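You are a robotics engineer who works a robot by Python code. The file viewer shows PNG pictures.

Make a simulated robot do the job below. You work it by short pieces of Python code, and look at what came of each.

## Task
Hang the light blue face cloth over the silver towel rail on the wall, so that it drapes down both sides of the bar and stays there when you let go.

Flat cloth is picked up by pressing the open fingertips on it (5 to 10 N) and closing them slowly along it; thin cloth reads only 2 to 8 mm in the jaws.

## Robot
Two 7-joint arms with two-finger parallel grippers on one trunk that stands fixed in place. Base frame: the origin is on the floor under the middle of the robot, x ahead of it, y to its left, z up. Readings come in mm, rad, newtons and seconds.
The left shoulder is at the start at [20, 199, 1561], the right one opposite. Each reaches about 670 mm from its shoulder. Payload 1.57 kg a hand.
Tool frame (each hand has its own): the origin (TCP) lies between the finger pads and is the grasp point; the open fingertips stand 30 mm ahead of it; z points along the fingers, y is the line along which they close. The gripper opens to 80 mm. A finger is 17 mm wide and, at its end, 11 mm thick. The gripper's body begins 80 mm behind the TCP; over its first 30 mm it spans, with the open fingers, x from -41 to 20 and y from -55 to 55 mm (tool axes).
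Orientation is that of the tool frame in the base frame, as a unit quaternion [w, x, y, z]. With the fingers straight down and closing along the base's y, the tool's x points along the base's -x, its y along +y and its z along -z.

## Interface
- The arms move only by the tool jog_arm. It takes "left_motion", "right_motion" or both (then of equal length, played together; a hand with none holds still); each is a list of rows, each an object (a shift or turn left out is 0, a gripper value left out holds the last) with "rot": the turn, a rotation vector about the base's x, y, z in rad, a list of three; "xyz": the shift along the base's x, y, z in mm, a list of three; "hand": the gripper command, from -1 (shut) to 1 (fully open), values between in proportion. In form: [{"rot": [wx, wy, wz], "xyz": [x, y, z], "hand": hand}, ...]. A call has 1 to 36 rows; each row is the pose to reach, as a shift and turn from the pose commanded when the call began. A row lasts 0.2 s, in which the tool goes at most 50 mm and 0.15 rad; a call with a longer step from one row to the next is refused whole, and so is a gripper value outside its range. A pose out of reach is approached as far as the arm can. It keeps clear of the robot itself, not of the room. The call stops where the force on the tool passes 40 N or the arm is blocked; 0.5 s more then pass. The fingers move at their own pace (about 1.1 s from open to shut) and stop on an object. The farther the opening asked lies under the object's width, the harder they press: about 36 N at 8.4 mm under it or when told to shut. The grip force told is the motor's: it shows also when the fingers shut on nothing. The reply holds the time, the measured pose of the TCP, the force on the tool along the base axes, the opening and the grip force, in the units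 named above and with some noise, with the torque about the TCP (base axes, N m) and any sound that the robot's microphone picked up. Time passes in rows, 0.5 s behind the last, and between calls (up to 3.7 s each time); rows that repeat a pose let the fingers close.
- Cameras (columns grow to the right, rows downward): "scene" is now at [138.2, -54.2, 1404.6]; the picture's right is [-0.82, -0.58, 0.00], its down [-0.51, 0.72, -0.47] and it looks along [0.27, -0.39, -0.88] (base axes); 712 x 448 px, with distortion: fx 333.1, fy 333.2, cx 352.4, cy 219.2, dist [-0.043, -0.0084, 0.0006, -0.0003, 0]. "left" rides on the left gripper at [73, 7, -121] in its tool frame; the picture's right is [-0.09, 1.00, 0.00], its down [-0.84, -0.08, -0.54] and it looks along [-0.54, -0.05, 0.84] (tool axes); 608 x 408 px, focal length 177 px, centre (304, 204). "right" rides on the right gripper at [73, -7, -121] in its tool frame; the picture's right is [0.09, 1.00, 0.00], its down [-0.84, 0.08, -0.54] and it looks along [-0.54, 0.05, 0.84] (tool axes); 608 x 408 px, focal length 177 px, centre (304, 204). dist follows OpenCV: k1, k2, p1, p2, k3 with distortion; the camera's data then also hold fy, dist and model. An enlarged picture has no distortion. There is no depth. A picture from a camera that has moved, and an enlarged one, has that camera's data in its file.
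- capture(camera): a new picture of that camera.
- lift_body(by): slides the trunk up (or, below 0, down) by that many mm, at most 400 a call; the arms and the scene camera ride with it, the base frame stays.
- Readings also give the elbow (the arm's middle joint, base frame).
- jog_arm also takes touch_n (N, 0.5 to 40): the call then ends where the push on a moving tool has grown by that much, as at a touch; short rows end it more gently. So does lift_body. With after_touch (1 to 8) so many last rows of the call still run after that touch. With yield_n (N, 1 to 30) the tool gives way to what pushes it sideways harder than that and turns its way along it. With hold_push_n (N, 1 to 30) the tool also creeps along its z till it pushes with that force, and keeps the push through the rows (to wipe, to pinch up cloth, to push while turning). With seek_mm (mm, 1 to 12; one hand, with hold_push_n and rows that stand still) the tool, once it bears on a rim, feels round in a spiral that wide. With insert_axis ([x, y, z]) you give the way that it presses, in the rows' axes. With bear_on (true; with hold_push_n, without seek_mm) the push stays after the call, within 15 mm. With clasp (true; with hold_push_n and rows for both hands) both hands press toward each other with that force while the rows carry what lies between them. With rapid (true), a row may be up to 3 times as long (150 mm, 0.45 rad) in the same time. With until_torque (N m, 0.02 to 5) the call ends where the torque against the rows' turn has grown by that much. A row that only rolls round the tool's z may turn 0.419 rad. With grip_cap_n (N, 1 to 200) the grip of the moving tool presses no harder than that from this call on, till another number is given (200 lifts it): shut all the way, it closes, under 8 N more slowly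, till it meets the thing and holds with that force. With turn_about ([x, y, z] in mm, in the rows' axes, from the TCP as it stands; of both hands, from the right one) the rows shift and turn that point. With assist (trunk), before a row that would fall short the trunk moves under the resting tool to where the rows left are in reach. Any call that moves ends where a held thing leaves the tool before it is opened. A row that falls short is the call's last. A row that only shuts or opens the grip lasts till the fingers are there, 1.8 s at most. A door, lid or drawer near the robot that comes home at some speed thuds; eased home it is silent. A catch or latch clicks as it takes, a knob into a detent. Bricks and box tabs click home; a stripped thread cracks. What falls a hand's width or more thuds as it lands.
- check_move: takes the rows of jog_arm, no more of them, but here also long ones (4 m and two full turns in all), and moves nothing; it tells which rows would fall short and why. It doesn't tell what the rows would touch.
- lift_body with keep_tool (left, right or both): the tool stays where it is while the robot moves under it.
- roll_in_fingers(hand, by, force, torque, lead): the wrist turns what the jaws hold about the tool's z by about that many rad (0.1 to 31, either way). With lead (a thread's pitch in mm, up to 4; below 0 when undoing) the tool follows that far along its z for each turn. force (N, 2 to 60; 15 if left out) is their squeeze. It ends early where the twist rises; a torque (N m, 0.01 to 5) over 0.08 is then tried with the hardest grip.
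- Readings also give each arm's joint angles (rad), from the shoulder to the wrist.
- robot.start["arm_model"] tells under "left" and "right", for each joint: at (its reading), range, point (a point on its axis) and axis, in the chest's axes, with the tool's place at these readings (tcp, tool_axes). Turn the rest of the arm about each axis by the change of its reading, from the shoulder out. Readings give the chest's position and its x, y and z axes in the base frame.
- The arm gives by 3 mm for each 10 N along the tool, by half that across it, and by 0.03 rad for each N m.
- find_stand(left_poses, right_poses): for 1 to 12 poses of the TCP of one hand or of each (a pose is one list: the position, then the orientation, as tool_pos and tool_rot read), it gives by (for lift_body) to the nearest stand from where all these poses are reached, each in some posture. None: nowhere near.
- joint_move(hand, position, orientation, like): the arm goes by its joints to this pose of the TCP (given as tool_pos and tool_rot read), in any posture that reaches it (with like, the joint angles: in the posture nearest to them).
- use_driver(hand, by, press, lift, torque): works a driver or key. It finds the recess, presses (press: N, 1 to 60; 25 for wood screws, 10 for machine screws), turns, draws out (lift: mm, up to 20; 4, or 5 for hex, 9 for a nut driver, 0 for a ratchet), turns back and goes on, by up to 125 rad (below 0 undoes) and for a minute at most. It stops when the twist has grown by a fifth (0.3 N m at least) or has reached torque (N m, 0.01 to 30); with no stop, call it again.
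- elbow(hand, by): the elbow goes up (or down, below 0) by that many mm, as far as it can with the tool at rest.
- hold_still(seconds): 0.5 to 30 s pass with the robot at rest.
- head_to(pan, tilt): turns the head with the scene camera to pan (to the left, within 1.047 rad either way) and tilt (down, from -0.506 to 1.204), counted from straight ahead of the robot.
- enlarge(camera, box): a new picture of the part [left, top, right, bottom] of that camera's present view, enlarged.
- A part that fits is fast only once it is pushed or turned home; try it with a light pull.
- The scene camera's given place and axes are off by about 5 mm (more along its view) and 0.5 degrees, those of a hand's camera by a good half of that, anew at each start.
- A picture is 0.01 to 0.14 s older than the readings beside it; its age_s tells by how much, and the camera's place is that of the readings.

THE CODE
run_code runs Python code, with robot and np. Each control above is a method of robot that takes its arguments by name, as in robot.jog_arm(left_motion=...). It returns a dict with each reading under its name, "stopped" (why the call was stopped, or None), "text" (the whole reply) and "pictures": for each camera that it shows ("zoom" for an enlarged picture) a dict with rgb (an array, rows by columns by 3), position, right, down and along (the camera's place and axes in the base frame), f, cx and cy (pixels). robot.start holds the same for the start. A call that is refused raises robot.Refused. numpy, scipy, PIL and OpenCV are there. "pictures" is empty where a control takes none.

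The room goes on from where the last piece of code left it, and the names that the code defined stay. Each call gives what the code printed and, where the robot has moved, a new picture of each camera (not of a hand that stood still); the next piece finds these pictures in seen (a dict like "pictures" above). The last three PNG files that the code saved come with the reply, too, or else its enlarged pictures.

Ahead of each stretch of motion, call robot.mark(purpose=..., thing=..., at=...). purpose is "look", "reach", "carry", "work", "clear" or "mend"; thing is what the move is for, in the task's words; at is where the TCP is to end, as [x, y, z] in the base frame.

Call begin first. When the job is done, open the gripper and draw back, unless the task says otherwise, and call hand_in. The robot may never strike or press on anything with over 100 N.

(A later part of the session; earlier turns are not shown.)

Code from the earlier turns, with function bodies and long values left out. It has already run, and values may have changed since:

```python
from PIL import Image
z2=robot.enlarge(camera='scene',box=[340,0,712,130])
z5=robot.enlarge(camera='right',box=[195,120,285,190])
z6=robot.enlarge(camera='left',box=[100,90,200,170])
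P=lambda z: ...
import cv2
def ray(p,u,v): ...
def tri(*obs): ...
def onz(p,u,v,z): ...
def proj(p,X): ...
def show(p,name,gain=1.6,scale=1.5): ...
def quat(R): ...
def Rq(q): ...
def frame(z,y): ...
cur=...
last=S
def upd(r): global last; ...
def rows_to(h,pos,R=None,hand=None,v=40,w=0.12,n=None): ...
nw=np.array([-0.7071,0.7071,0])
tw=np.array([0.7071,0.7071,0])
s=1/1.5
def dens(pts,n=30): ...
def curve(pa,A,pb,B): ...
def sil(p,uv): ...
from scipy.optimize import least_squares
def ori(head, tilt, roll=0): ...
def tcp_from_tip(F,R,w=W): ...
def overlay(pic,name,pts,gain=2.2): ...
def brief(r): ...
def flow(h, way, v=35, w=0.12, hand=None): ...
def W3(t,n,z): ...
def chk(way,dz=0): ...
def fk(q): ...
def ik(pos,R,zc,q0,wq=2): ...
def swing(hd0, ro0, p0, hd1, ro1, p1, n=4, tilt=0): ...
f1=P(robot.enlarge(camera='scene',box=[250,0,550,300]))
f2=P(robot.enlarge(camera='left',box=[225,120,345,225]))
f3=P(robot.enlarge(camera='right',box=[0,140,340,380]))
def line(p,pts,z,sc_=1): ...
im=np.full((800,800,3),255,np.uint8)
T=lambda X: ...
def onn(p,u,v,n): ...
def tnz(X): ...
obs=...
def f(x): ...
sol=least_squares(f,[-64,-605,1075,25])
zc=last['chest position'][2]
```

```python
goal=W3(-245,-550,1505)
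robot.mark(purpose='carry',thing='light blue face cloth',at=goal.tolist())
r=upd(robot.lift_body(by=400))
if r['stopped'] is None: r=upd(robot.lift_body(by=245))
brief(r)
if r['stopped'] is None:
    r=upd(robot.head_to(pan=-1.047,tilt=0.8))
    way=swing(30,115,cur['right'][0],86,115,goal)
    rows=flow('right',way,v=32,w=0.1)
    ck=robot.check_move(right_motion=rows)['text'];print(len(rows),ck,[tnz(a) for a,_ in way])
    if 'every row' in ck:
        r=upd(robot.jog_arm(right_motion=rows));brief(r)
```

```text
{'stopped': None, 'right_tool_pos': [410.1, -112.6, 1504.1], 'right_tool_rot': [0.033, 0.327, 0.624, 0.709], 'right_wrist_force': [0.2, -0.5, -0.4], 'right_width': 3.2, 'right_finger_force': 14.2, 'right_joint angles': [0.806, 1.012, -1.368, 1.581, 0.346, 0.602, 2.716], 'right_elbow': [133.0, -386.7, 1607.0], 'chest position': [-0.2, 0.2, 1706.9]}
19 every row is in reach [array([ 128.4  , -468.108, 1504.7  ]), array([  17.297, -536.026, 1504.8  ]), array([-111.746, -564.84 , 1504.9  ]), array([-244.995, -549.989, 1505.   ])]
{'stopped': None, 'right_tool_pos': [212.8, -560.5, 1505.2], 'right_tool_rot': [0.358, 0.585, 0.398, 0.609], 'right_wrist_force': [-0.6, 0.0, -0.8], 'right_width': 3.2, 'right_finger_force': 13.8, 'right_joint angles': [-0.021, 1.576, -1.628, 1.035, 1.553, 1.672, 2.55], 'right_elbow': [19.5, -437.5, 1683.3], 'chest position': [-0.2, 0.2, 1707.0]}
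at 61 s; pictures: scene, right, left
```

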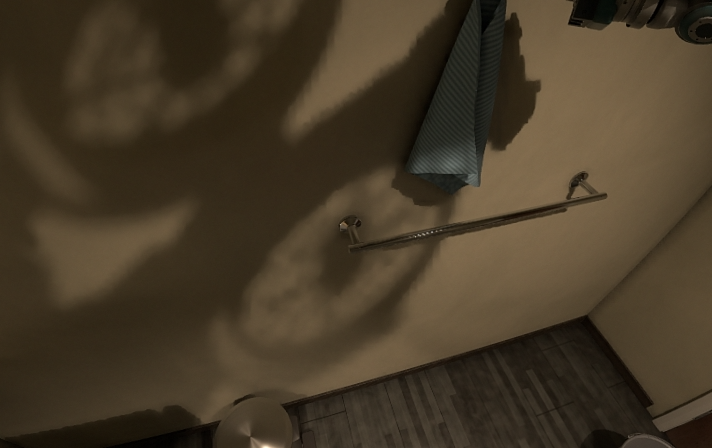

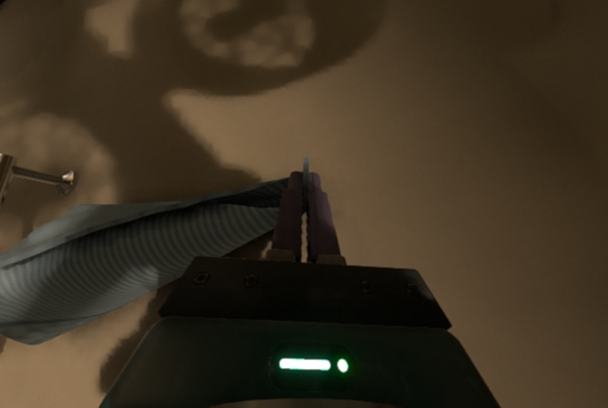

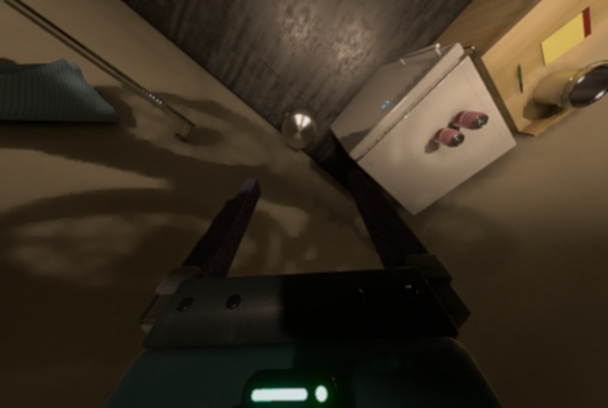

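```python
g1=P(robot.enlarge(camera='scene',box=[330,90,560,260]))
g2=P(robot.enlarge(camera='left',box=[0,20,200,150]))
g3=P(robot.enlarge(camera='right',box=[0,140,340,380]))
show(g1,'g1.png',3);show(g2,'g2.png',3);show(g3,'g3.png',2.6)
```

```text
at 65 s; pictures: g1.png, g2.png, g3.png
```

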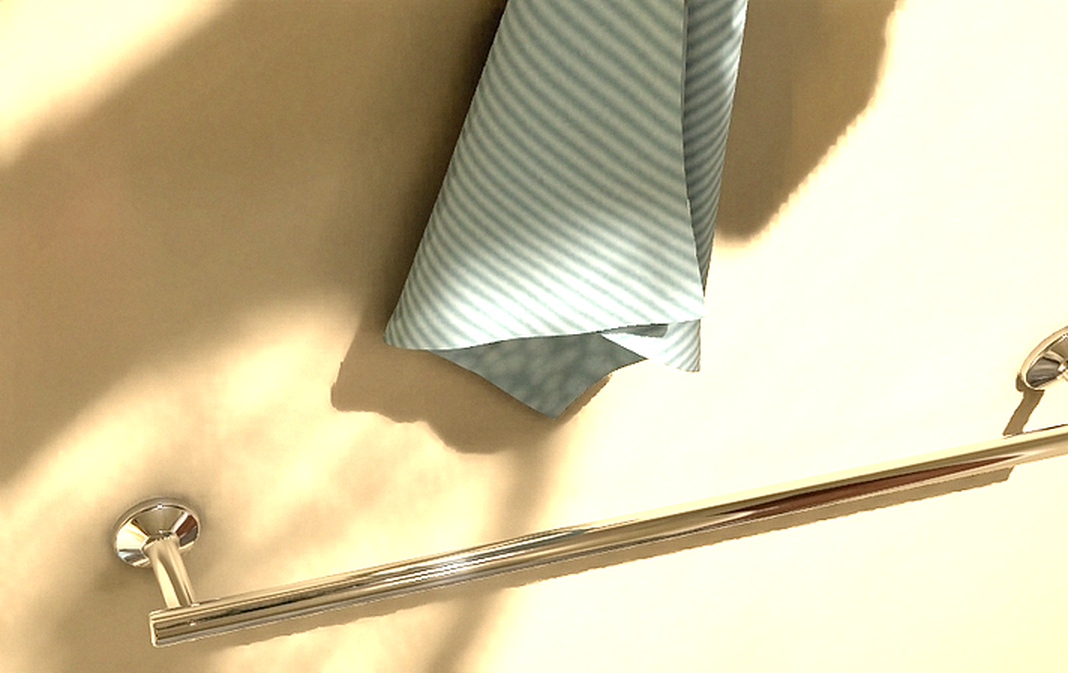

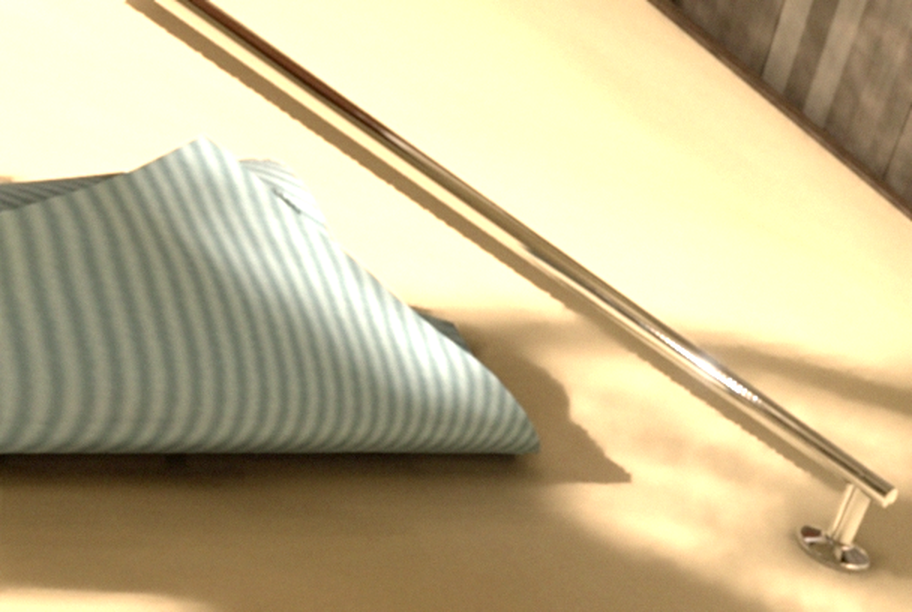

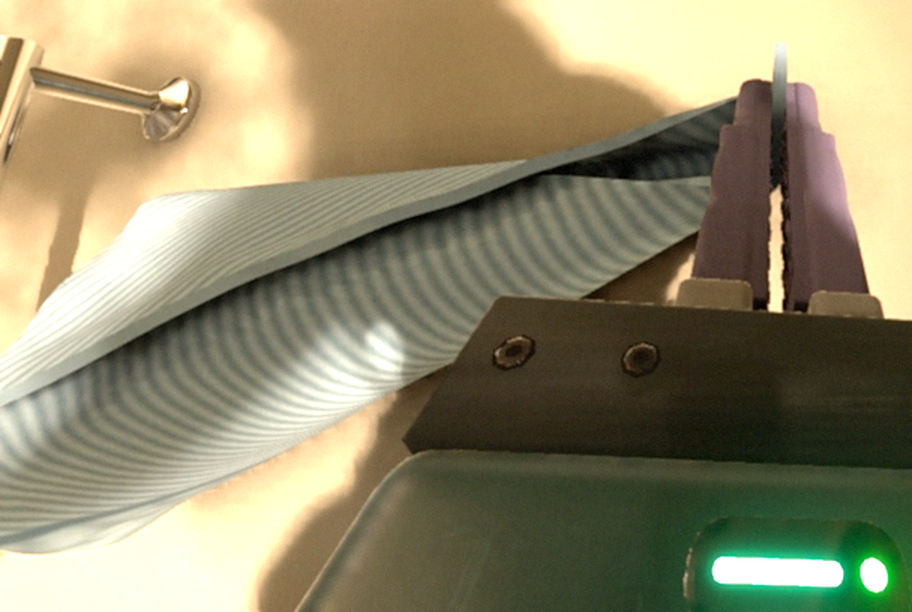

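```python
def TT(name,*o):
    X,e=tri(*[(p,u*s,v*s) for p,u,v in o]);print(name,tnz(X),e);return X
TT('side corner',(g1,704,318),(g2,203,136))
TT('ruffle',(g1,385,341),(g2,540,447),(g3,145,203))
TT('ruffle2',(g1,699,371),(g2,290,168))
TT('rail end',(g1,154,629),(g2,890,496))
TT('rose',(g1,158,533),(g2,833,548),(g3,170,109))
print('tip',tnz(onn(g1,555*s,418*s,-597)))
for uv in [(620,328),(540,336),(450,349)]:
    B=dens([(203,136),(260,182),(330,240),(410,305),(480,362),(540,447)])
    best=min((tri((g1,uv[0]*s,uv[1]*s),(g2,b[0]*s,b[1]*s)) for b in B),key=lambda t:t[1].sum());print(uv,tnz(best[0]))
print([tnz(onz(g1,u*s,v*s,1075)) for u,v in [(154,629),(600,538),(1060,441)]])
```

```text
side corner [-265.033 -491.685 1258.689] [1.578 1.578]
ruffle [-167.651 -561.675 1204.492] [ 7.528 10.651 17.966]
ruffle2 [-286.686 -511.22  1207.843] [3.206 3.206]
rail end [ -45.832 -533.056 1079.392] [2.836 2.836]
rose [ -64.312 -595.65  1079.67 ] [2.307 2.14  0.224]
tip [-288.031 -597.    1108.664]
(620, 328) [-238.7   -507.33  1246.148]
(540, 336) [-209.338 -517.581 1240.149]
(450, 349) [-181.294 -537.978 1223.609]
[array([ -49.261, -538.551, 1075.   ]), array([-291.631, -537.066, 1075.   ]), array([-580.276, -537.51 , 1075.   ])]
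at 65 s; pictures: none, as the robot has not moved
```

```python
zc=last['chest position'][2]
print(tnz(cur['right'][0]))
for hd,t,rel,ro in [(86,-300,-130,110),(80,-280,-100,105),(86,-320,-80,105),(86,-320,-100,100),(90,-330,-100,105),(78,-280,-60,95)]:
    print(hd,t,rel,ro,chk([(W3(t,-565,zc+rel),ori(hd,0,ro))]))
# hand's outline from the earlier scene picture: clearance of body corners to the wall
for hd in (78,86):
    R=ori(hd,0,110)
    print(hd,[round(float((R@np.array(c))@nw),1) for c in [(-8.5,13,30),(-8.5,-13,30),(-41,42,-80),(-60,25,-90),(-60,25,-140),(-45,0,-210)]])
```

```text
[-245.859 -546.8   1505.2  ]
86 -300 -130 110 every row is in reach
80 -280 -100 105 every row is in reach
86 -320 -80 105 every row is in reach
86 -320 -100 100 every row is in reach
90 -330 -100 105 every row is in reach
78 -280 -60 95 every row is in reach
78 [-26.8, -19.3, -0.8, -5.4, 21.8, 78.9]
86 [-29.1, -22.4, 12.6, 10.0, 42.8, 105.9]
at 65 s; pictures: scene
```

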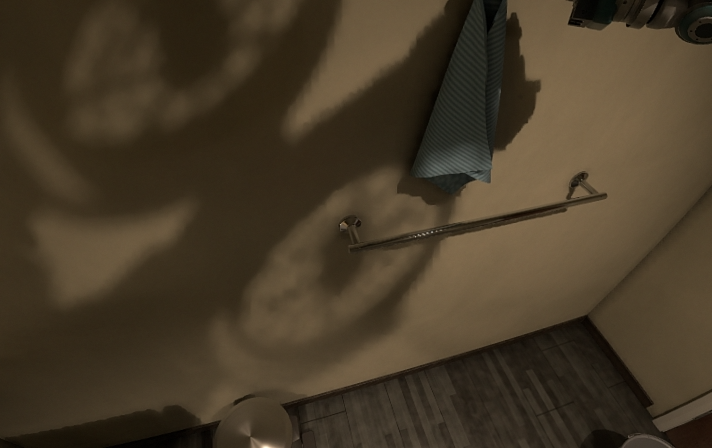

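```python
import time, scipy.sparse as sp
from scipy.spatial import cKDTree
class Cloth:
    def __init__(s,N=13,Lc=.295,lb=.022,mu=.6):
        s.N=N;h=Lc/(N-1);s.h=h;s.mu=mu
        g=np.array([(i*h,j*h) for i in range(N) for j in range(N)]);s.g=g;I=lambda i,j:i*N+j
        T=[]
        for i in range(N-1):
            for j in range(N-1):
                if (i+j)%2==0: T+=[(I(i,j),I(i+1,j),I(i+1,j+1)),(I(i,j),I(i+1,j+1),I(i,j+1))]
                else: T+=[(I(i,j),I(i+1,j),I(i,j+1)),(I(i+1,j),I(i+1,j+1),I(i,j+1))]
        s.T=np.array(T);E={}
        for t in T:
            for k in range(3): E.setdefault(tuple(sorted((t[k],t[(k+1)%3]))),[]).append(t[(k+2)%3])
        s.E=np.array(list(E));n=N*N;s.L0=np.linalg.norm(g[s.E[:,0]]-g[s.E[:,1]],axis=1)
        ne=len(s.E);s.D=sp.csr_matrix((np.tile([1.,-1],ne),(np.repeat(np.arange(ne),2),s.E.ravel())),(ne,n))
        s.k=np.where(s.L0>1.2*h,3e4,1.2e5);s.DT=s.D.T.tocsr()
        Q=np.zeros((n,n));cot=lambda a,b:(a@b)/abs(a[0]*b[1]-a[1]*b[0])
        for (a,b),o in E.items():
            if len(o)==2:
                c,d=o;e0,e1,e2,e3,e4=g[b]-g[a],g[c]-g[a],g[d]-g[a],g[c]-g[b],g[d]-g[b]
                c1,c2,c3,c4=cot(e0,e1),cot(e0,e2),cot(-e0,e3),cot(-e0,e4);K=np.array([c3+c4,c1+c2,-c1-c3,-c2-c4])
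                Q[np.ix_([a,b,c,d],[a,b,c,d])]+=np.outer(K,K)/(h*h)
        s.Q=sp.csr_matrix(Q*9.81*lb**3/(h*h))
        s.A=sp.vstack([sp.eye(n),abs(s.D)*.5]).tocsr();s.AT=s.A.T.tocsr();s.ga=s.A@g
        s.pin=[0,1,N];u=(g[:,0]+g[:,1])*.7071;w=(g[:,0]-g[:,1])*.7071;s.u,s.w=u,w
        s.loc=np.c_[.016-u,0*u,.018+w][s.pin];s.held=True
    def init(s,p,R):
        r=np.hypot(s.u,s.w);ph=np.arctan2(s.w,s.u)*4.3;f=R[:,2];b=np.cross(f,[0,0,1])
        s.x=p/1e3+.018*f+.01*b+(.2*r*(1+.04*ph))[:,None]*(np.cos(ph)[:,None]*b+np.sin(ph)[:,None]*f)+np.outer(.02-r*.98,[0,0,1]);s.v=0*s.x;s.p,s.R=p,R
    def go(s,p,R,Tm,wall=True,damp=2.):
        dt=8e-4;n=int(Tm/dt);a0=s.p/1e3+s.loc@s.R.T;a1=p/1e3+s.loc@R.T
        for it in range(n):
            x,v=s.x,s.v;d=s.D@x;l=np.sqrt((d*d).sum(1));d/=l[:,None]
            F=-s.DT@(d*(s.k*(l-s.L0)+60*((s.D@v)*d).sum(1))[:,None])-s.Q@(x+.002*v)-damp*v;F[:,2]-=9.81
            y=s.A@x;vy=s.A@v;G=np.zeros_like(y);nn=y@nw
            def con(i,pen,nr,vr,mu):
                vn=(vr*nr).sum(1);fn=np.maximum(0,5e4*pen-60*vn);vt=vr-vn[:,None]*nr;sp_=np.sqrt((vt*vt).sum(1))+1e-9
                return fn[:,None]*nr-vt*np.minimum(mu*fn/sp_,500)[:,None]
            if wall:
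                i=np.nonzero(nn<-.600)[0]
                if len(i): G[i]+=con(i,-.6-nn[i],np.tile(nw,(len(i),1)),vy[i],s.mu)
                dz=y[:,2]-1.076;rr=np.hypot(nn+.533,dz);i=np.nonzero(rr<.011)[0]
                if len(i): G[i]+=con(i,.011-rr[i],(np.outer(nn[i]+.533,nw)+np.outer(dz[i],[0,0,1]))/rr[i,None],vy[i],s.mu)
            if it%12==0:
                pr=cKDTree(y).query_pairs(.016,output_type='ndarray');pr=pr[np.linalg.norm(s.ga[pr[:,0]]-s.ga[pr[:,1]],axis=1)>.03]
            if len(pr):
                dd=y[pr[:,0]]-y[pr[:,1]];ll=np.sqrt((dd*dd).sum(1))+1e-9;ff=dd*(np.maximum(0,.011-ll)*5e3/ll)[:,None]
                np.add.at(G,pr[:,0],ff);np.add.at(G,pr[:,1],-ff)
            s.v=v+dt*(F+s.AT@G);s.x=x+dt*s.v
            if s.held:
                k=(it+1)/n;k=k*k*(3-2*k);s.x[s.pin]=a0+(a1-a0)*k;s.v[s.pin]=(s.x[s.pin]-x[s.pin])/dt
        s.p,s.R=p,R
    def draw(s):
        im=np.full((420,330,3),255,np.uint8);X=np.c_[s.x@tw,s.x@nw,s.x[:,2]]*1e3;t0=s.p@tw
        for U,dep in ((100-(X[:,0]-t0)*.55,X[:,1]),(215+(X[:,1]+603)*.55,X[:,0])):
            V=(1540-X[:,2])*.55
            for t in s.T[np.argsort(dep[s.T].mean(1))]:
                pts=np.c_[U[t],V[t]].astype(np.int32);c=s.g[t].mean(0)/.3
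                cv2.fillConvexPoly(im,pts,(int(80+170*c[0]),int(80+170*c[1]),200));cv2.polylines(im,[pts],True,(90,90,90))
        yb=int((1540-1076)*.55);cv2.line(im,(0,yb),(200,yb),(255,0,0));cv2.circle(im,(253,yb),4,(255,0,0),-1);cv2.line(im,(215,0),(215,420),(0,0,0));return im
    def stat(s):
        nn=s.x@nw*1e3;return 'behind %.2f front-most %.0f low %.0f'%((nn<-533).mean(),nn.max(),s.x[:,2].min()*1e3)
import copy
t0=time.time();base={};ims=[]
for lb in (.012,.018,.025):
    c=Cloth(lb=lb);c.init(W3(-120,-500,1505),ori(75,0,115));c.go(c.p,c.R,1.5,wall=False,damp=8);a=c.draw()
    c.go(W3(-246,-550,1505),ori(86,0,115),1.2);c.go(c.p,c.R,.8,damp=6);print(lb,c.stat(),time.time()-t0);base[lb]=c;ims.append(np.vstack([a,c.draw()]))
Image.fromarray(np.hstack(ims)).save('sim.png')
```

```text
0.012 behind 0.79 front-most -501 low 1071 0.9998366832733154
0.018 behind 0.76 front-most -497 low 1071 1.8743083477020264
0.025 behind 0.71 front-most -482 low 1071 2.661496639251709
at 65 s; pictures: sim.png
```

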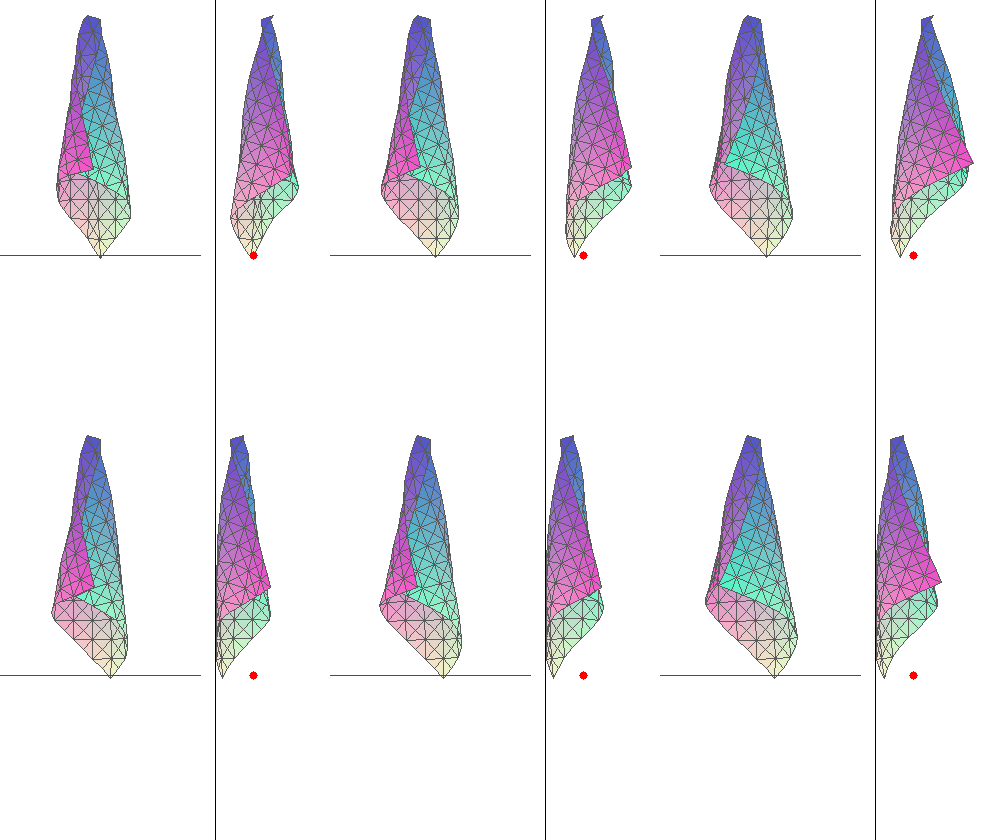

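```python
base={}
for key in [(.018,.4),(.018,1.0),(.026,.6)]:
    c=Cloth(Lc=.275,lb=key[0],mu=key[1]);c.init(W3(-120,-500,1505),ori(75,0,115));c.go(c.p,c.R,1.5,wall=False,damp=8)
    c.go(W3(-246,-550,1505),ori(86,0,115),1.2);c.go(c.p,c.R,.8,damp=6);base[key]=c
def trial(name,steps):
    rowsim=[]
    for key,c0 in base.items():
        c=copy.deepcopy(c0);ims=[]
        for (t,n,z,hd,Tm,dr) in steps:
            c.go(W3(t,n,z),ori(hd,0,110),Tm)
            if dr: ims.append(c.draw())
        c.held=False;c.go(c.p,c.R,1.5);ims.append(c.draw());print(name,key,c.stat());rowsim.append(np.hstack(ims))
    Image.fromarray(np.vstack(rowsim)).save(name+'.png')
def arc(t,r): return [(t,-533+r*np.sin(a),1076+r*np.cos(a),86,.5,dr) for a,dr in [(.5,0),(1,0),(1.57,1),(2.1,0),(2.7,0)]]
trial('sA',[(-270,-566,1505,86,.8,0),(-270,-566,1340,86,2,1),(-270,-566,1255,86,1.2,1)]+arc(-270,180))
trial('sB',[(-246,-566,1400,86,1.5,0),(-330,-566,1330,86,1.2,1),(-330,-566,1255,86,1.2,1)]+arc(-330,180))
trial('sC',[(-270,-566,1505,86,.8,0),(-270,-566,1150,86,4,1),(-270,-566,1255,86,1.2,1)]+arc(-270,180))
```

```text
sA (0.018, 0.4) behind 0.56 front-most -405 low -2735
sA (0.018, 1.0) behind 0.72 front-most -411 low -309
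sA (0.026, 0.6) behind 0.46 front-most -453 low -1421
sB (0.018, 0.4) behind 0.50 front-most -401 low -2746
sB (0.018, 1.0) behind 0.74 front-most -408 low -840
sB (0.026, 0.6) behind 0.50 front-most -450 low -1345
sC (0.018, 0.4) behind 0.58 front-most -408 low -2734
sC (0.018, 1.0) behind 0.73 front-most -411 low -839
sC (0.026, 0.6) behind 0.50 front-most -450 low -1340
at 65 s; pictures: sA.png, sB.png, sC.png
```

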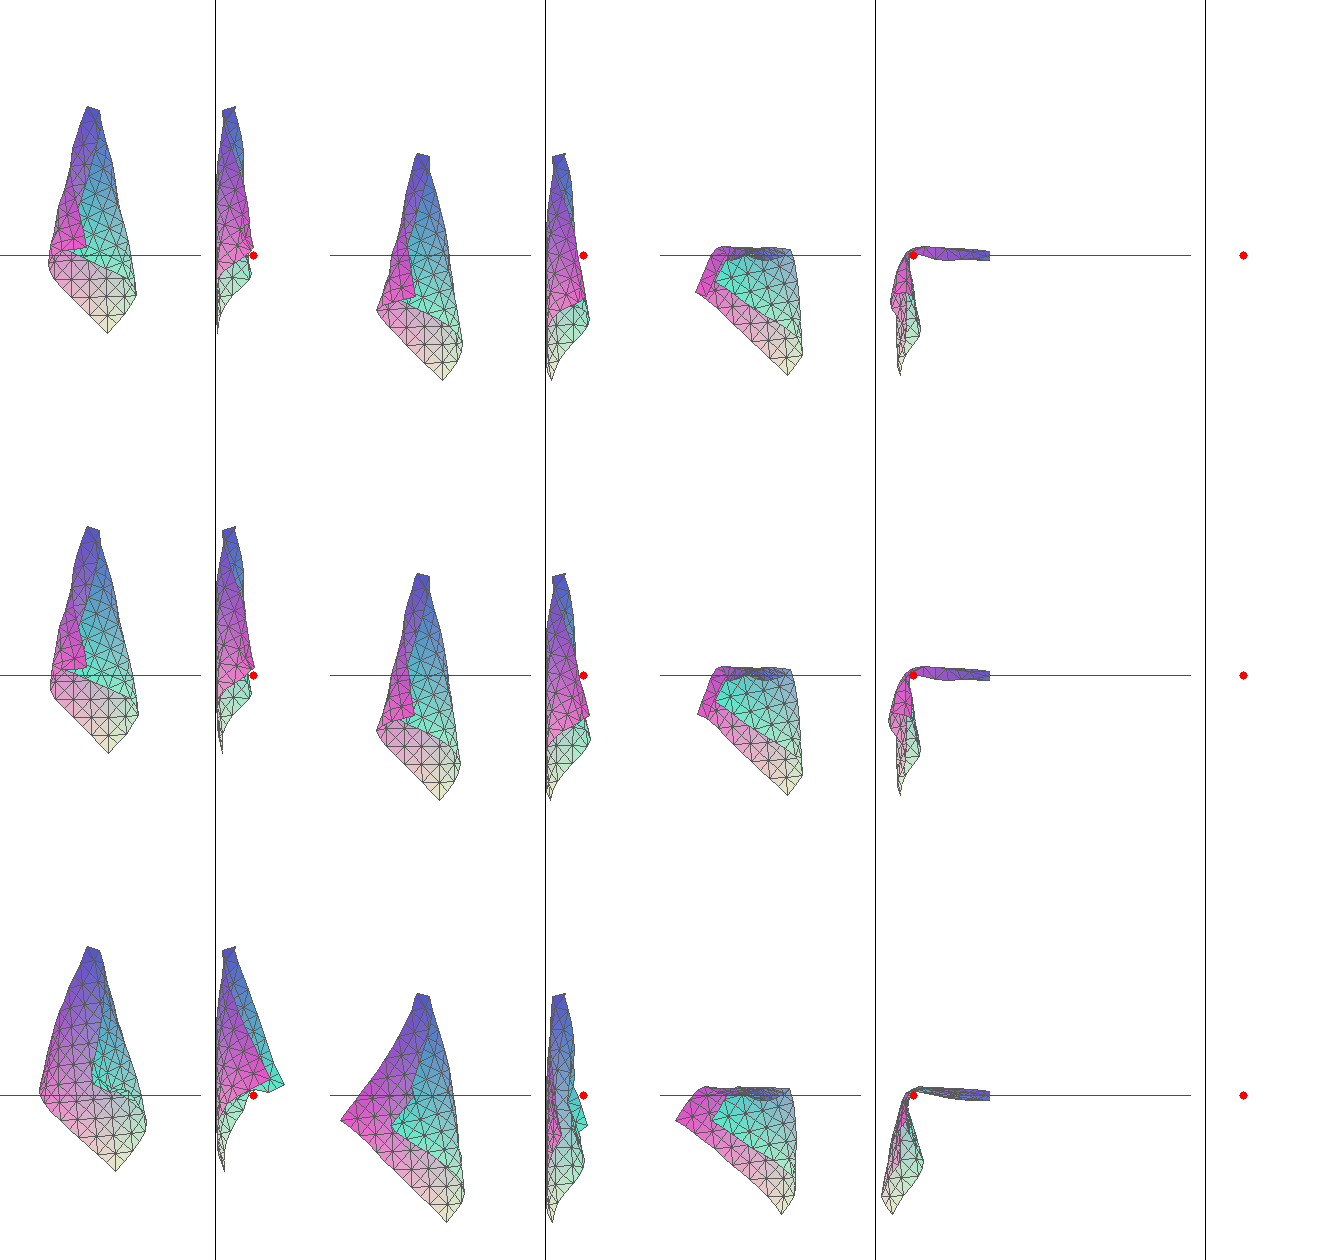

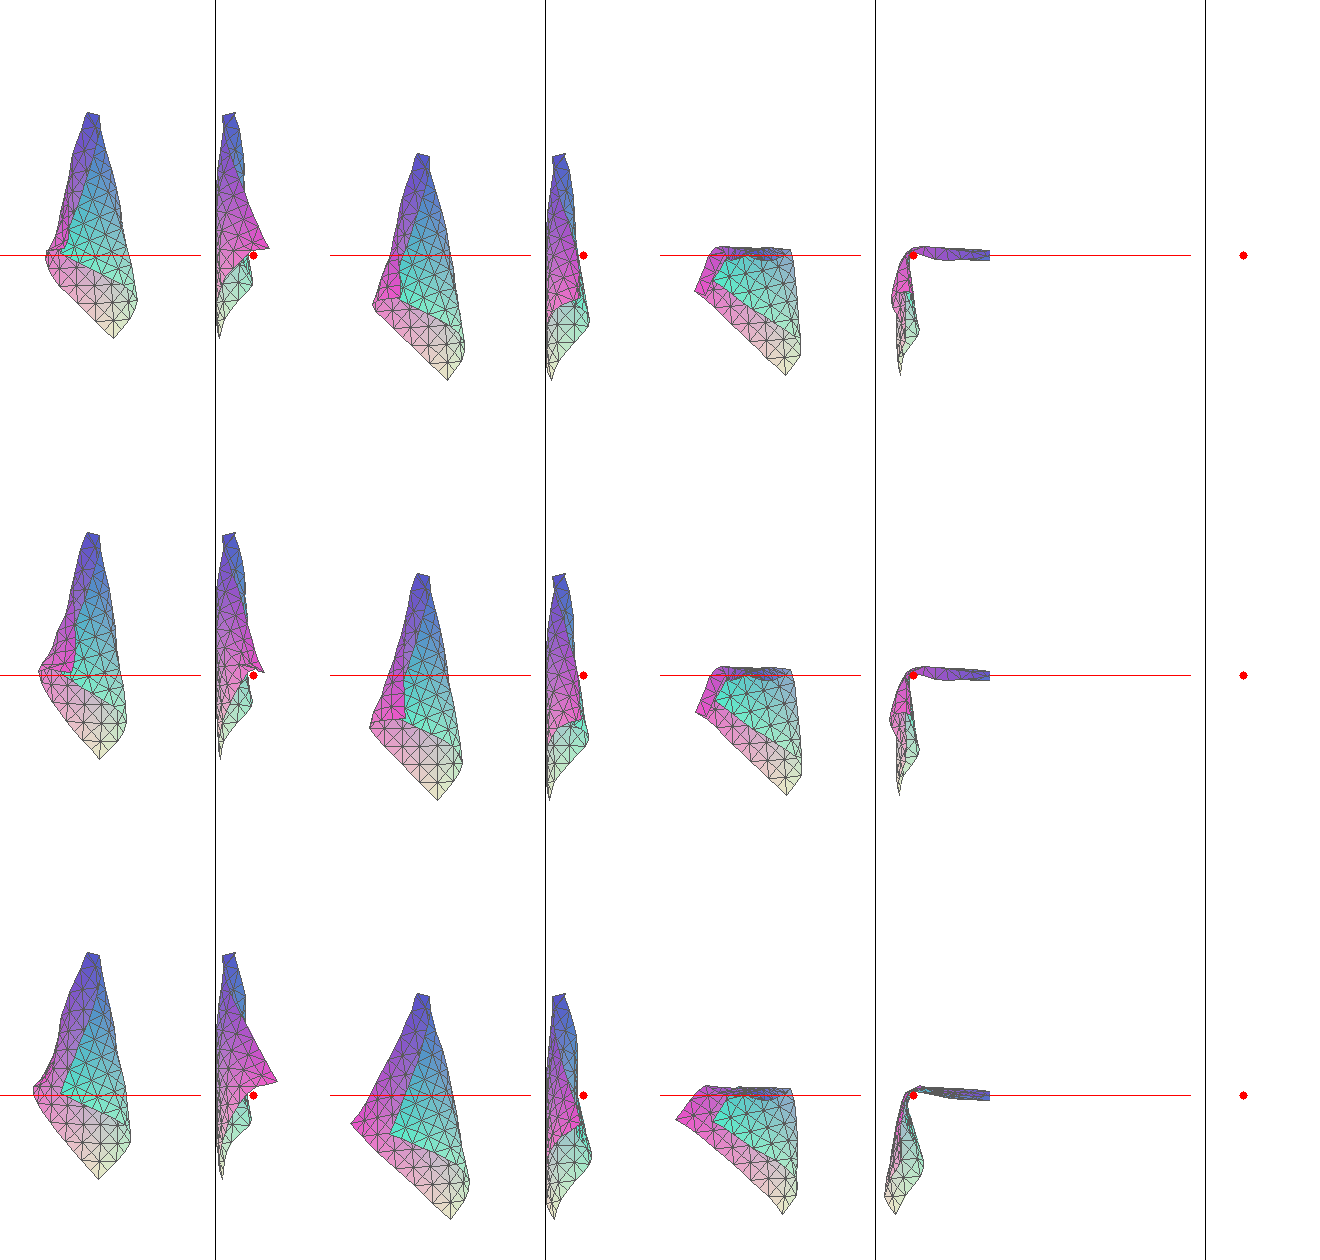

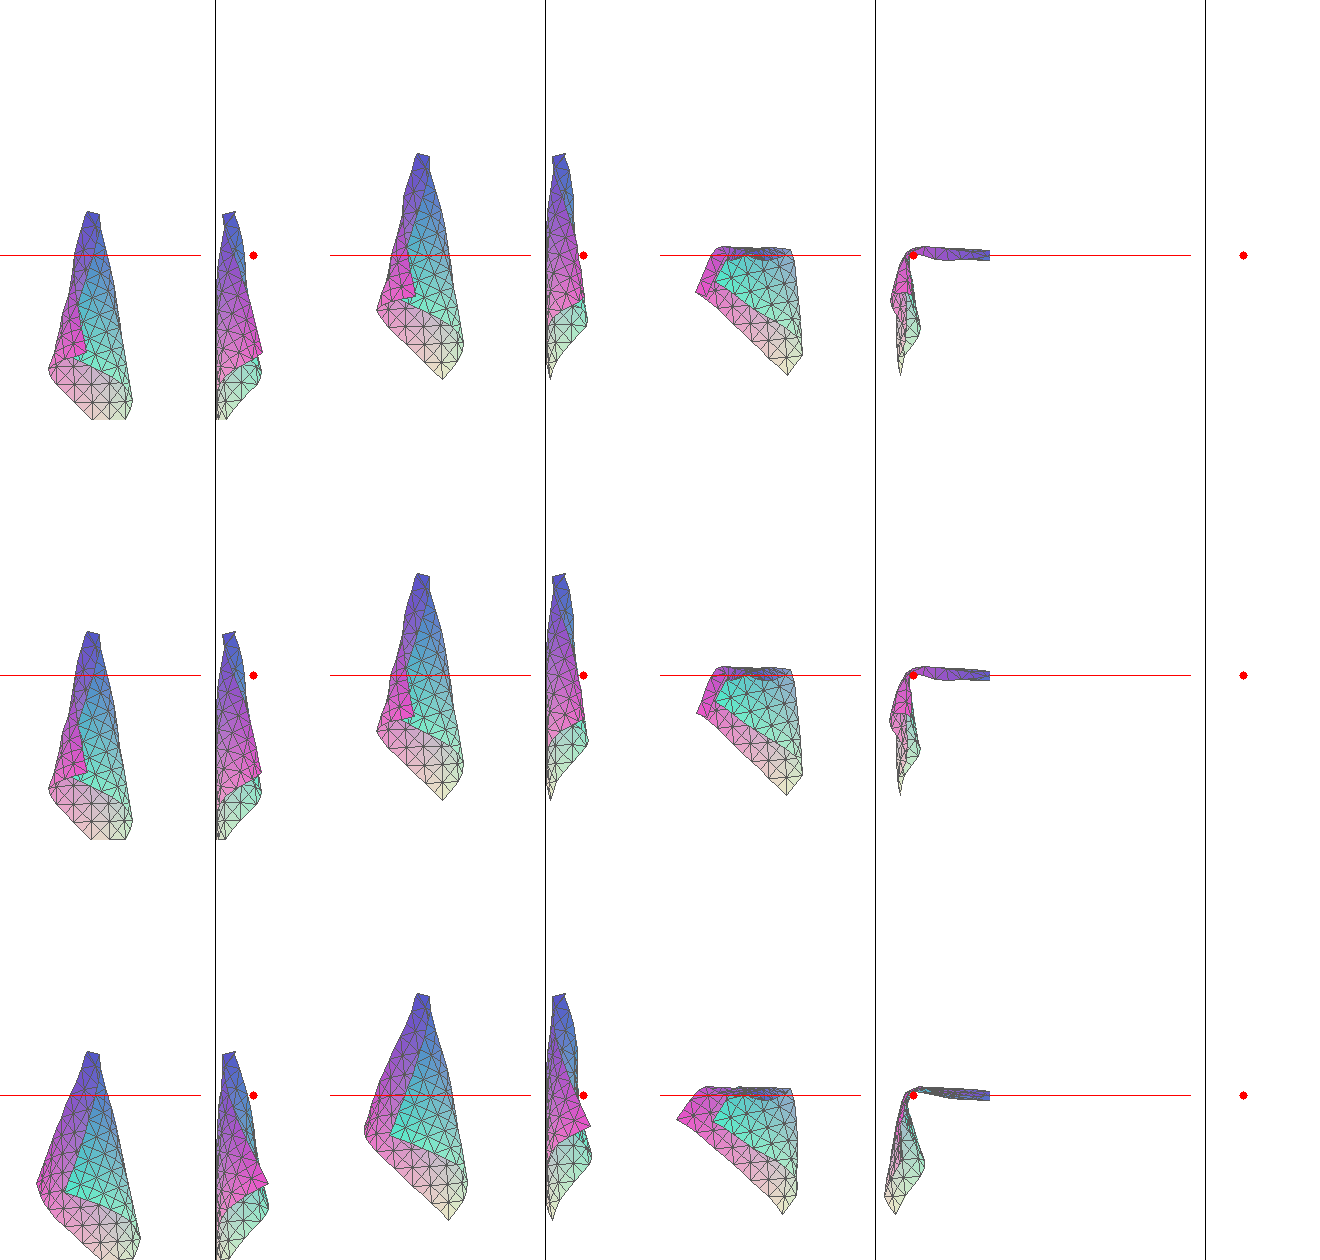

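```python
Rh=ori(87,0,112);tgt=W3(-255,-566,1505)
rows=rows_to('right',tgt,Rh,n=3)
ck=robot.check_move(right_motion=rows)['text'];print(ck)
robot.mark(purpose='carry',thing='light blue face cloth',at=W3(-255,-566,1260).tolist())
if 'every row' in ck:
    r=upd(robot.jog_arm(right_motion=rows,touch_n=4));brief(r);print(tnz(cur['right'][0]))
    if r['stopped'] is None and np.linalg.norm(r['right_wrist_force'])<3:
        r=upd(robot.lift_body(by=-245));brief(r);print(tnz(cur['right'][0]))
        g1=P(robot.enlarge(camera='scene',box=[300,0,620,230]))
        g2=P(robot.enlarge(camera='left',box=[0,20,220,180]))
        show(g1,'g1.png',2.6);show(g2,'g2.png',2.6)
```

```text
every row is in reach
{'stopped': None, 'right_tool_pos': [219.4, -580.8, 1504.8], 'right_tool_rot': [0.379, 0.576, 0.412, 0.595], 'right_wrist_force': [-0.4, 0.6, -1.2], 'right_width': 3.2, 'right_finger_force': 13.8, 'right_joint angles': [-0.01, 1.508, -1.611, 0.85, 1.559, 1.639, 2.609], 'right_elbow': [18.5, -439.2, 1663.4], 'chest position': [-0.2, 0.2, 1707.0]}
[-255.546 -565.821 1504.8  ]
{'stopped': None, 'right_tool_pos': [219.8, -581.5, 1261.0], 'right_tool_rot': [0.382, 0.575, 0.413, 0.594], 'right_wrist_force': [-0.2, 1.0, -0.1], 'right_width': 3.2, 'right_finger_force': 13.9, 'right_joint angles': [0.077, 1.51, -1.709, 0.848, 1.571, 1.644, 2.606], 'right_elbow': [21.3, -436.3, 1420.9], 'chest position': [-0.4, -1.2, 1460.5]}
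[-255.758 -566.599 1261.   ]
at 71 s; pictures: scene, right, left, g1.png, g2.png
```

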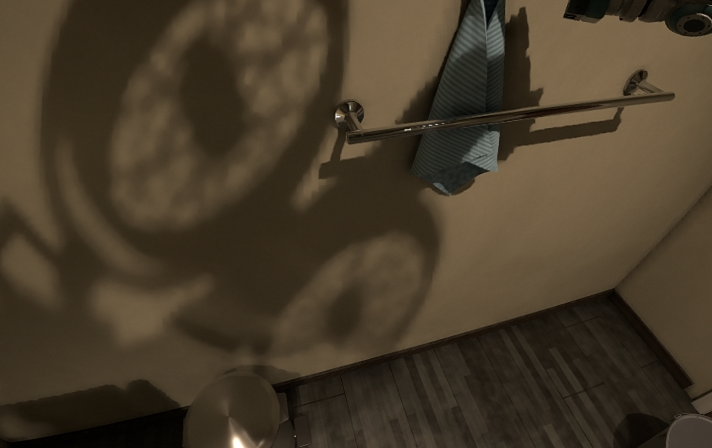

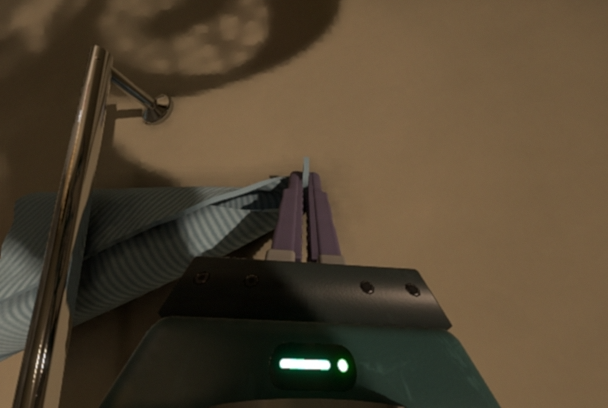

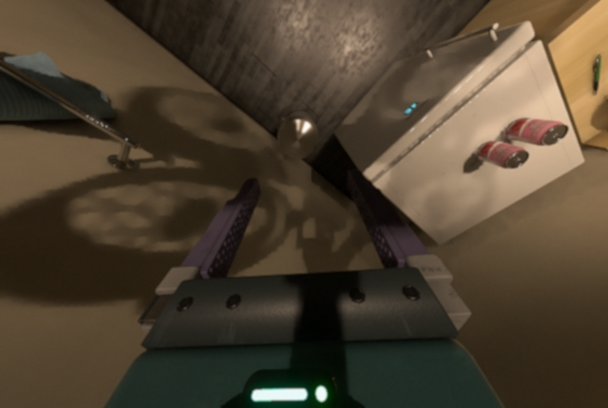

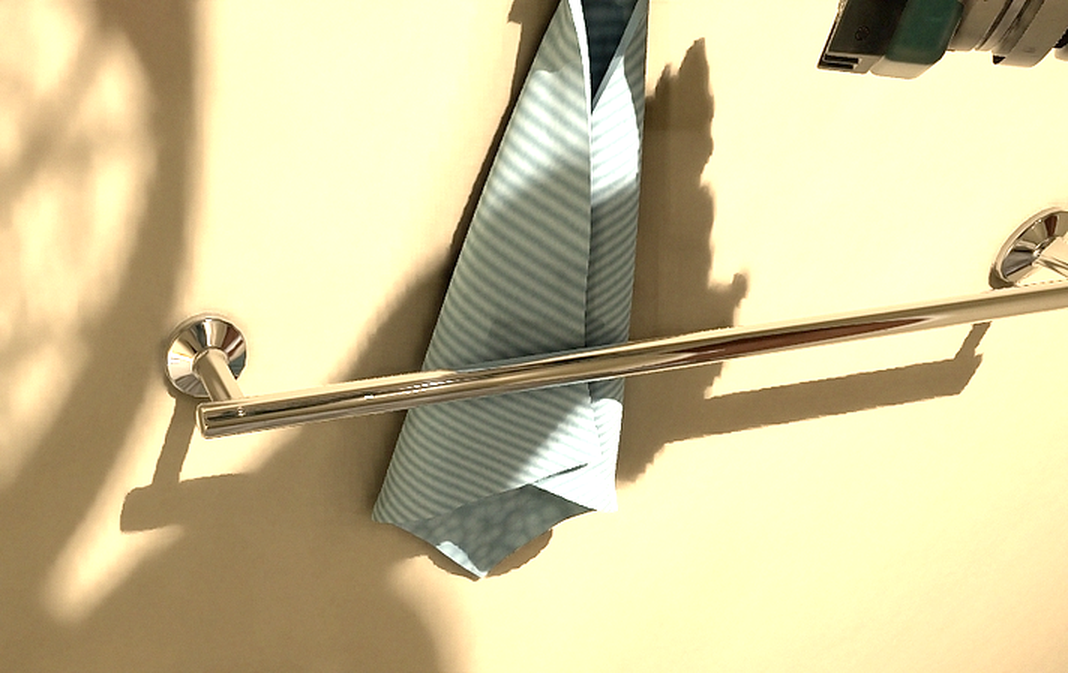

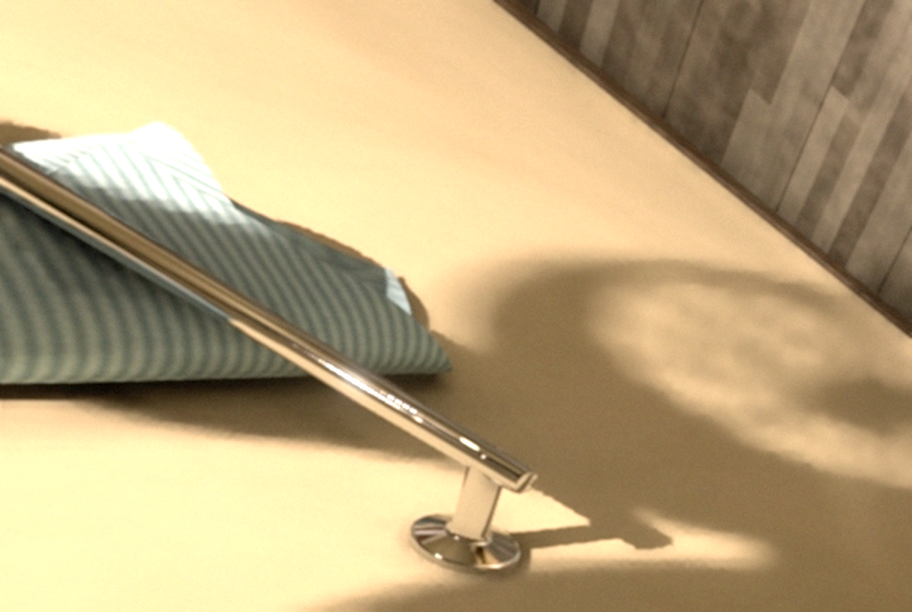

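```python
TT('tip',(g1,480,577),(g2,402,280));print(tnz(onn(g1,480*s,577*s,-597)),tnz(onn(g1,480*s,577*s,-590)))
TT('ruffle',(g1,372,519),(g2,453,368));TT('ruffle2',(g1,616,511),(g2,165,123))
TT('rail end',(g1,200,421),(g2,527,483),(seen['right'],102*1.5,47*1.5))
print('side corner',tnz(onn(g1,590*s,464*s,-530)))
# how my model balances for different fold lengths
for Lc in (.28,.295):
    c=Cloth(Lc=Lc,lb=.018,mu=.6);c.init(W3(-120,-500,1535),ori(75,0,115));c.go(c.p,c.R,1.5,wall=False,damp=8)
    c.go(W3(-255,-566,1535),Rh,1.5);c.go(W3(-255,-566,1261),Rh,3);c.go(c.p,c.R,.6);print(Lc,c.stat(),'side corners z',c.x[[12,156],2]*1e3)
    ims=[]
    for rr in (190,200,210,220):
        d=copy.deepcopy(c)
        for a in (.5,1,1.57,2.1,2.5,2.85): d.go(W3(-255,-533+rr*np.sin(a)+12,1076+rr*np.cos(a)),ori(87,0,112-20*a),.5)
        d.go(d.p,d.R,.8);ims.append(d.draw())
        rad=np.hypot(d.u,d.w);top=d.x[:,2]>1.078;print(rr,'fold radius',rad[top].mean(),'front share',np.pi/4*rad[top].mean()**2/Lc**2,'back tip',d.x[-1,2],end=' ')
        d.held=False;d.go(d.p,d.R,2);print('after',d.x[[0,-1],2])
Image.fromarray(np.hstack(ims)).save('sim.png')
```

```text
tip [-278.105 -600.332  858.092] [3.842 3.842]
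[-278.712 -597.     863.864] [-273.57  -590.     871.086]
ruffle [-169.162 -576.163  955.906] [1.702 1.702]
ruffle2 [-313.586 -529.653  968.341] [1.736 1.736]
rail end [ -42.884 -529.947 1080.592] [2.713 1.193 2.764]
side corner [-283.29  -530.    1010.213]
0.28 behind 0.96 front-most -523 low 847 side corners z [1005.989 1002.496]
190 fold radius 0.23117757202264627 front share 0.5353837866349297 back tip 0.9106986556859773 after [0.893 0.891]
200 fold radius 0.25831474791669917 front share 0.6684550715773606 back tip 0.9395607998163937 after [-2.97 -2.7 ]
210 fold radius 0.34784939091754563 front share 1.2121498530613244 back tip 1.0504612648504492 after [-6.795 -6.481]
code32:14: RuntimeWarning: Mean of empty slice.
  rad=np.hypot(d.u,d.w);top=d.x[:,2]>1.078;print(rr,'fold radius',rad[top].mean(),'front share',np.pi/4*rad[top].mean()**2/Lc**2,'back tip',d.x[-1,2],end=' ')
numpy/_core/_methods.py:144: RuntimeWarning: invalid value encountered in scalar divide
  ret = ret.dtype.type(ret / rcount)
220 fold radius nan front share nan back tip 0.5412789184921492 after [-6.767 -7.057]
0.295 behind 0.93 front-most -521 low 826 side corners z [990.809 989.886]
190 fold radius nan front share nan back tip 0.5215843982704176 after [-6.541 -6.888]
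200 fold radius 0.23905652513826986 front share 0.5157592839581809 back tip 0.8932422749142154 after [0.881 0.88 ]
210 fold radius 0.26602789821238765 front share 0.6387048528764337 back tip 0.919085361554804 after [-0.419 -0.185]
220 fold radius 0.277801245946529 front share 0.6964889456088135 back tip 0.9380387107224029 after [-3.216 -2.914]
at 71 s; pictures: sim.png
```

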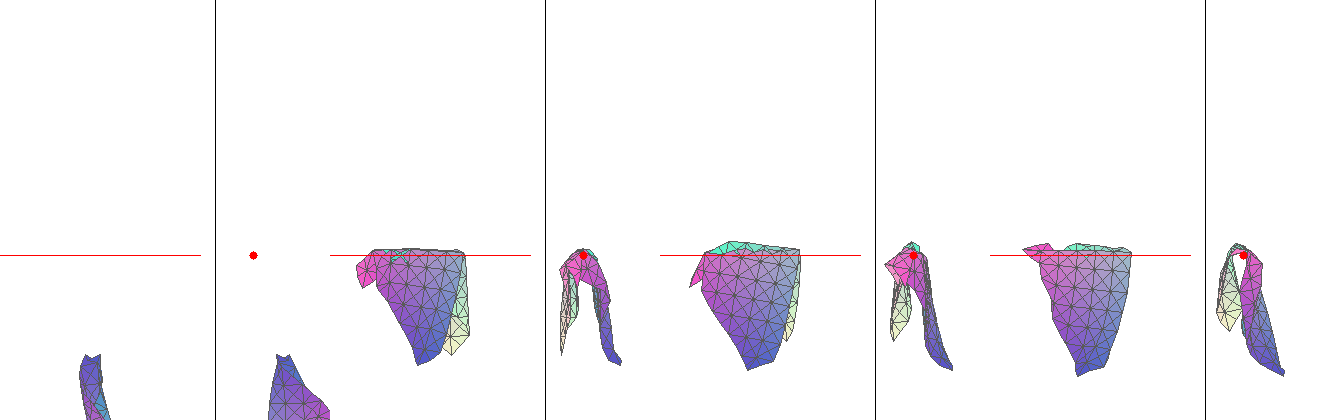

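```python
BN,BZ=-532,1078
def ap(a,rr,hd,tilt,ro,t=-245):
    R=ori(hd,tilt,ro);a=np.radians(a);return (W3(t,BN+rr*np.sin(a),BZ+rr*np.cos(a))-18*R[:,2],R)
w1=[ap(8,188,86,2,110),ap(32,186,83,6,102),ap(55,184,80,10,90)]
w3=[ap(140,180,80,15,60),ap(160,180,80,20,25)]
print(chk(w1+[(a+[0,0,208],b) for a,b in w3]))
rows=flow('right',w1,v=18,w=0.08)
ck=robot.check_move(right_motion=rows)['text'];print(len(rows),ck)
robot.mark(purpose='work',thing='drape the face cloth over the towel rail',at=w3[-1][0].tolist())
if 'every row' in ck:
    r=upd(robot.jog_arm(right_motion=rows));brief(r)
    if r['stopped'] is None:
        r=upd(robot.lift_body(by=-208));brief(r);print(tnz(cur['right'][0]))
        g1=P(robot.enlarge(camera='scene',box=[300,0,680,250]))
        g2=P(robot.enlarge(camera='left',box=[0,0,220,200]))
        show(g1,'g1.png',2.2);show(g2,'g2.png',2.2)
```

```text
every row is in reach
15 every row is in reach
{'stopped': None, 'right_tool_pos': [80.5, -446.1, 1185.8], 'right_tool_rot': [0.411, 0.493, 0.586, 0.495], 'right_wrist_force': [0.3, -0.5, -1.4], 'right_width': 3.2, 'right_finger_force': 13.8, 'right_joint angles': [-0.209, 1.414, -1.969, 1.311, 1.489, 2.002, 1.588], 'right_elbow': [-2.1, -433.0, 1400.2], 'chest position': [-0.4, -1.2, 1460.5]}
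{'stopped': None, 'right_tool_pos': [80.9, -446.6, 978.3], 'right_tool_rot': [0.41, 0.493, 0.587, 0.494], 'right_wrist_force': [0.5, 0.2, 0.6], 'right_width': 3.2, 'right_finger_force': 13.7, 'right_joint angles': [-0.218, 1.41, -1.955, 1.304, 1.491, 1.997, 1.595], 'right_elbow': [-1.4, -429.6, 1195.0], 'chest position': [-0.2, 0.7, 1253.4]}
[-258.586 -372.995  978.3  ]
at 78 s; pictures: scene, right, left, g1.png, g2.png
```

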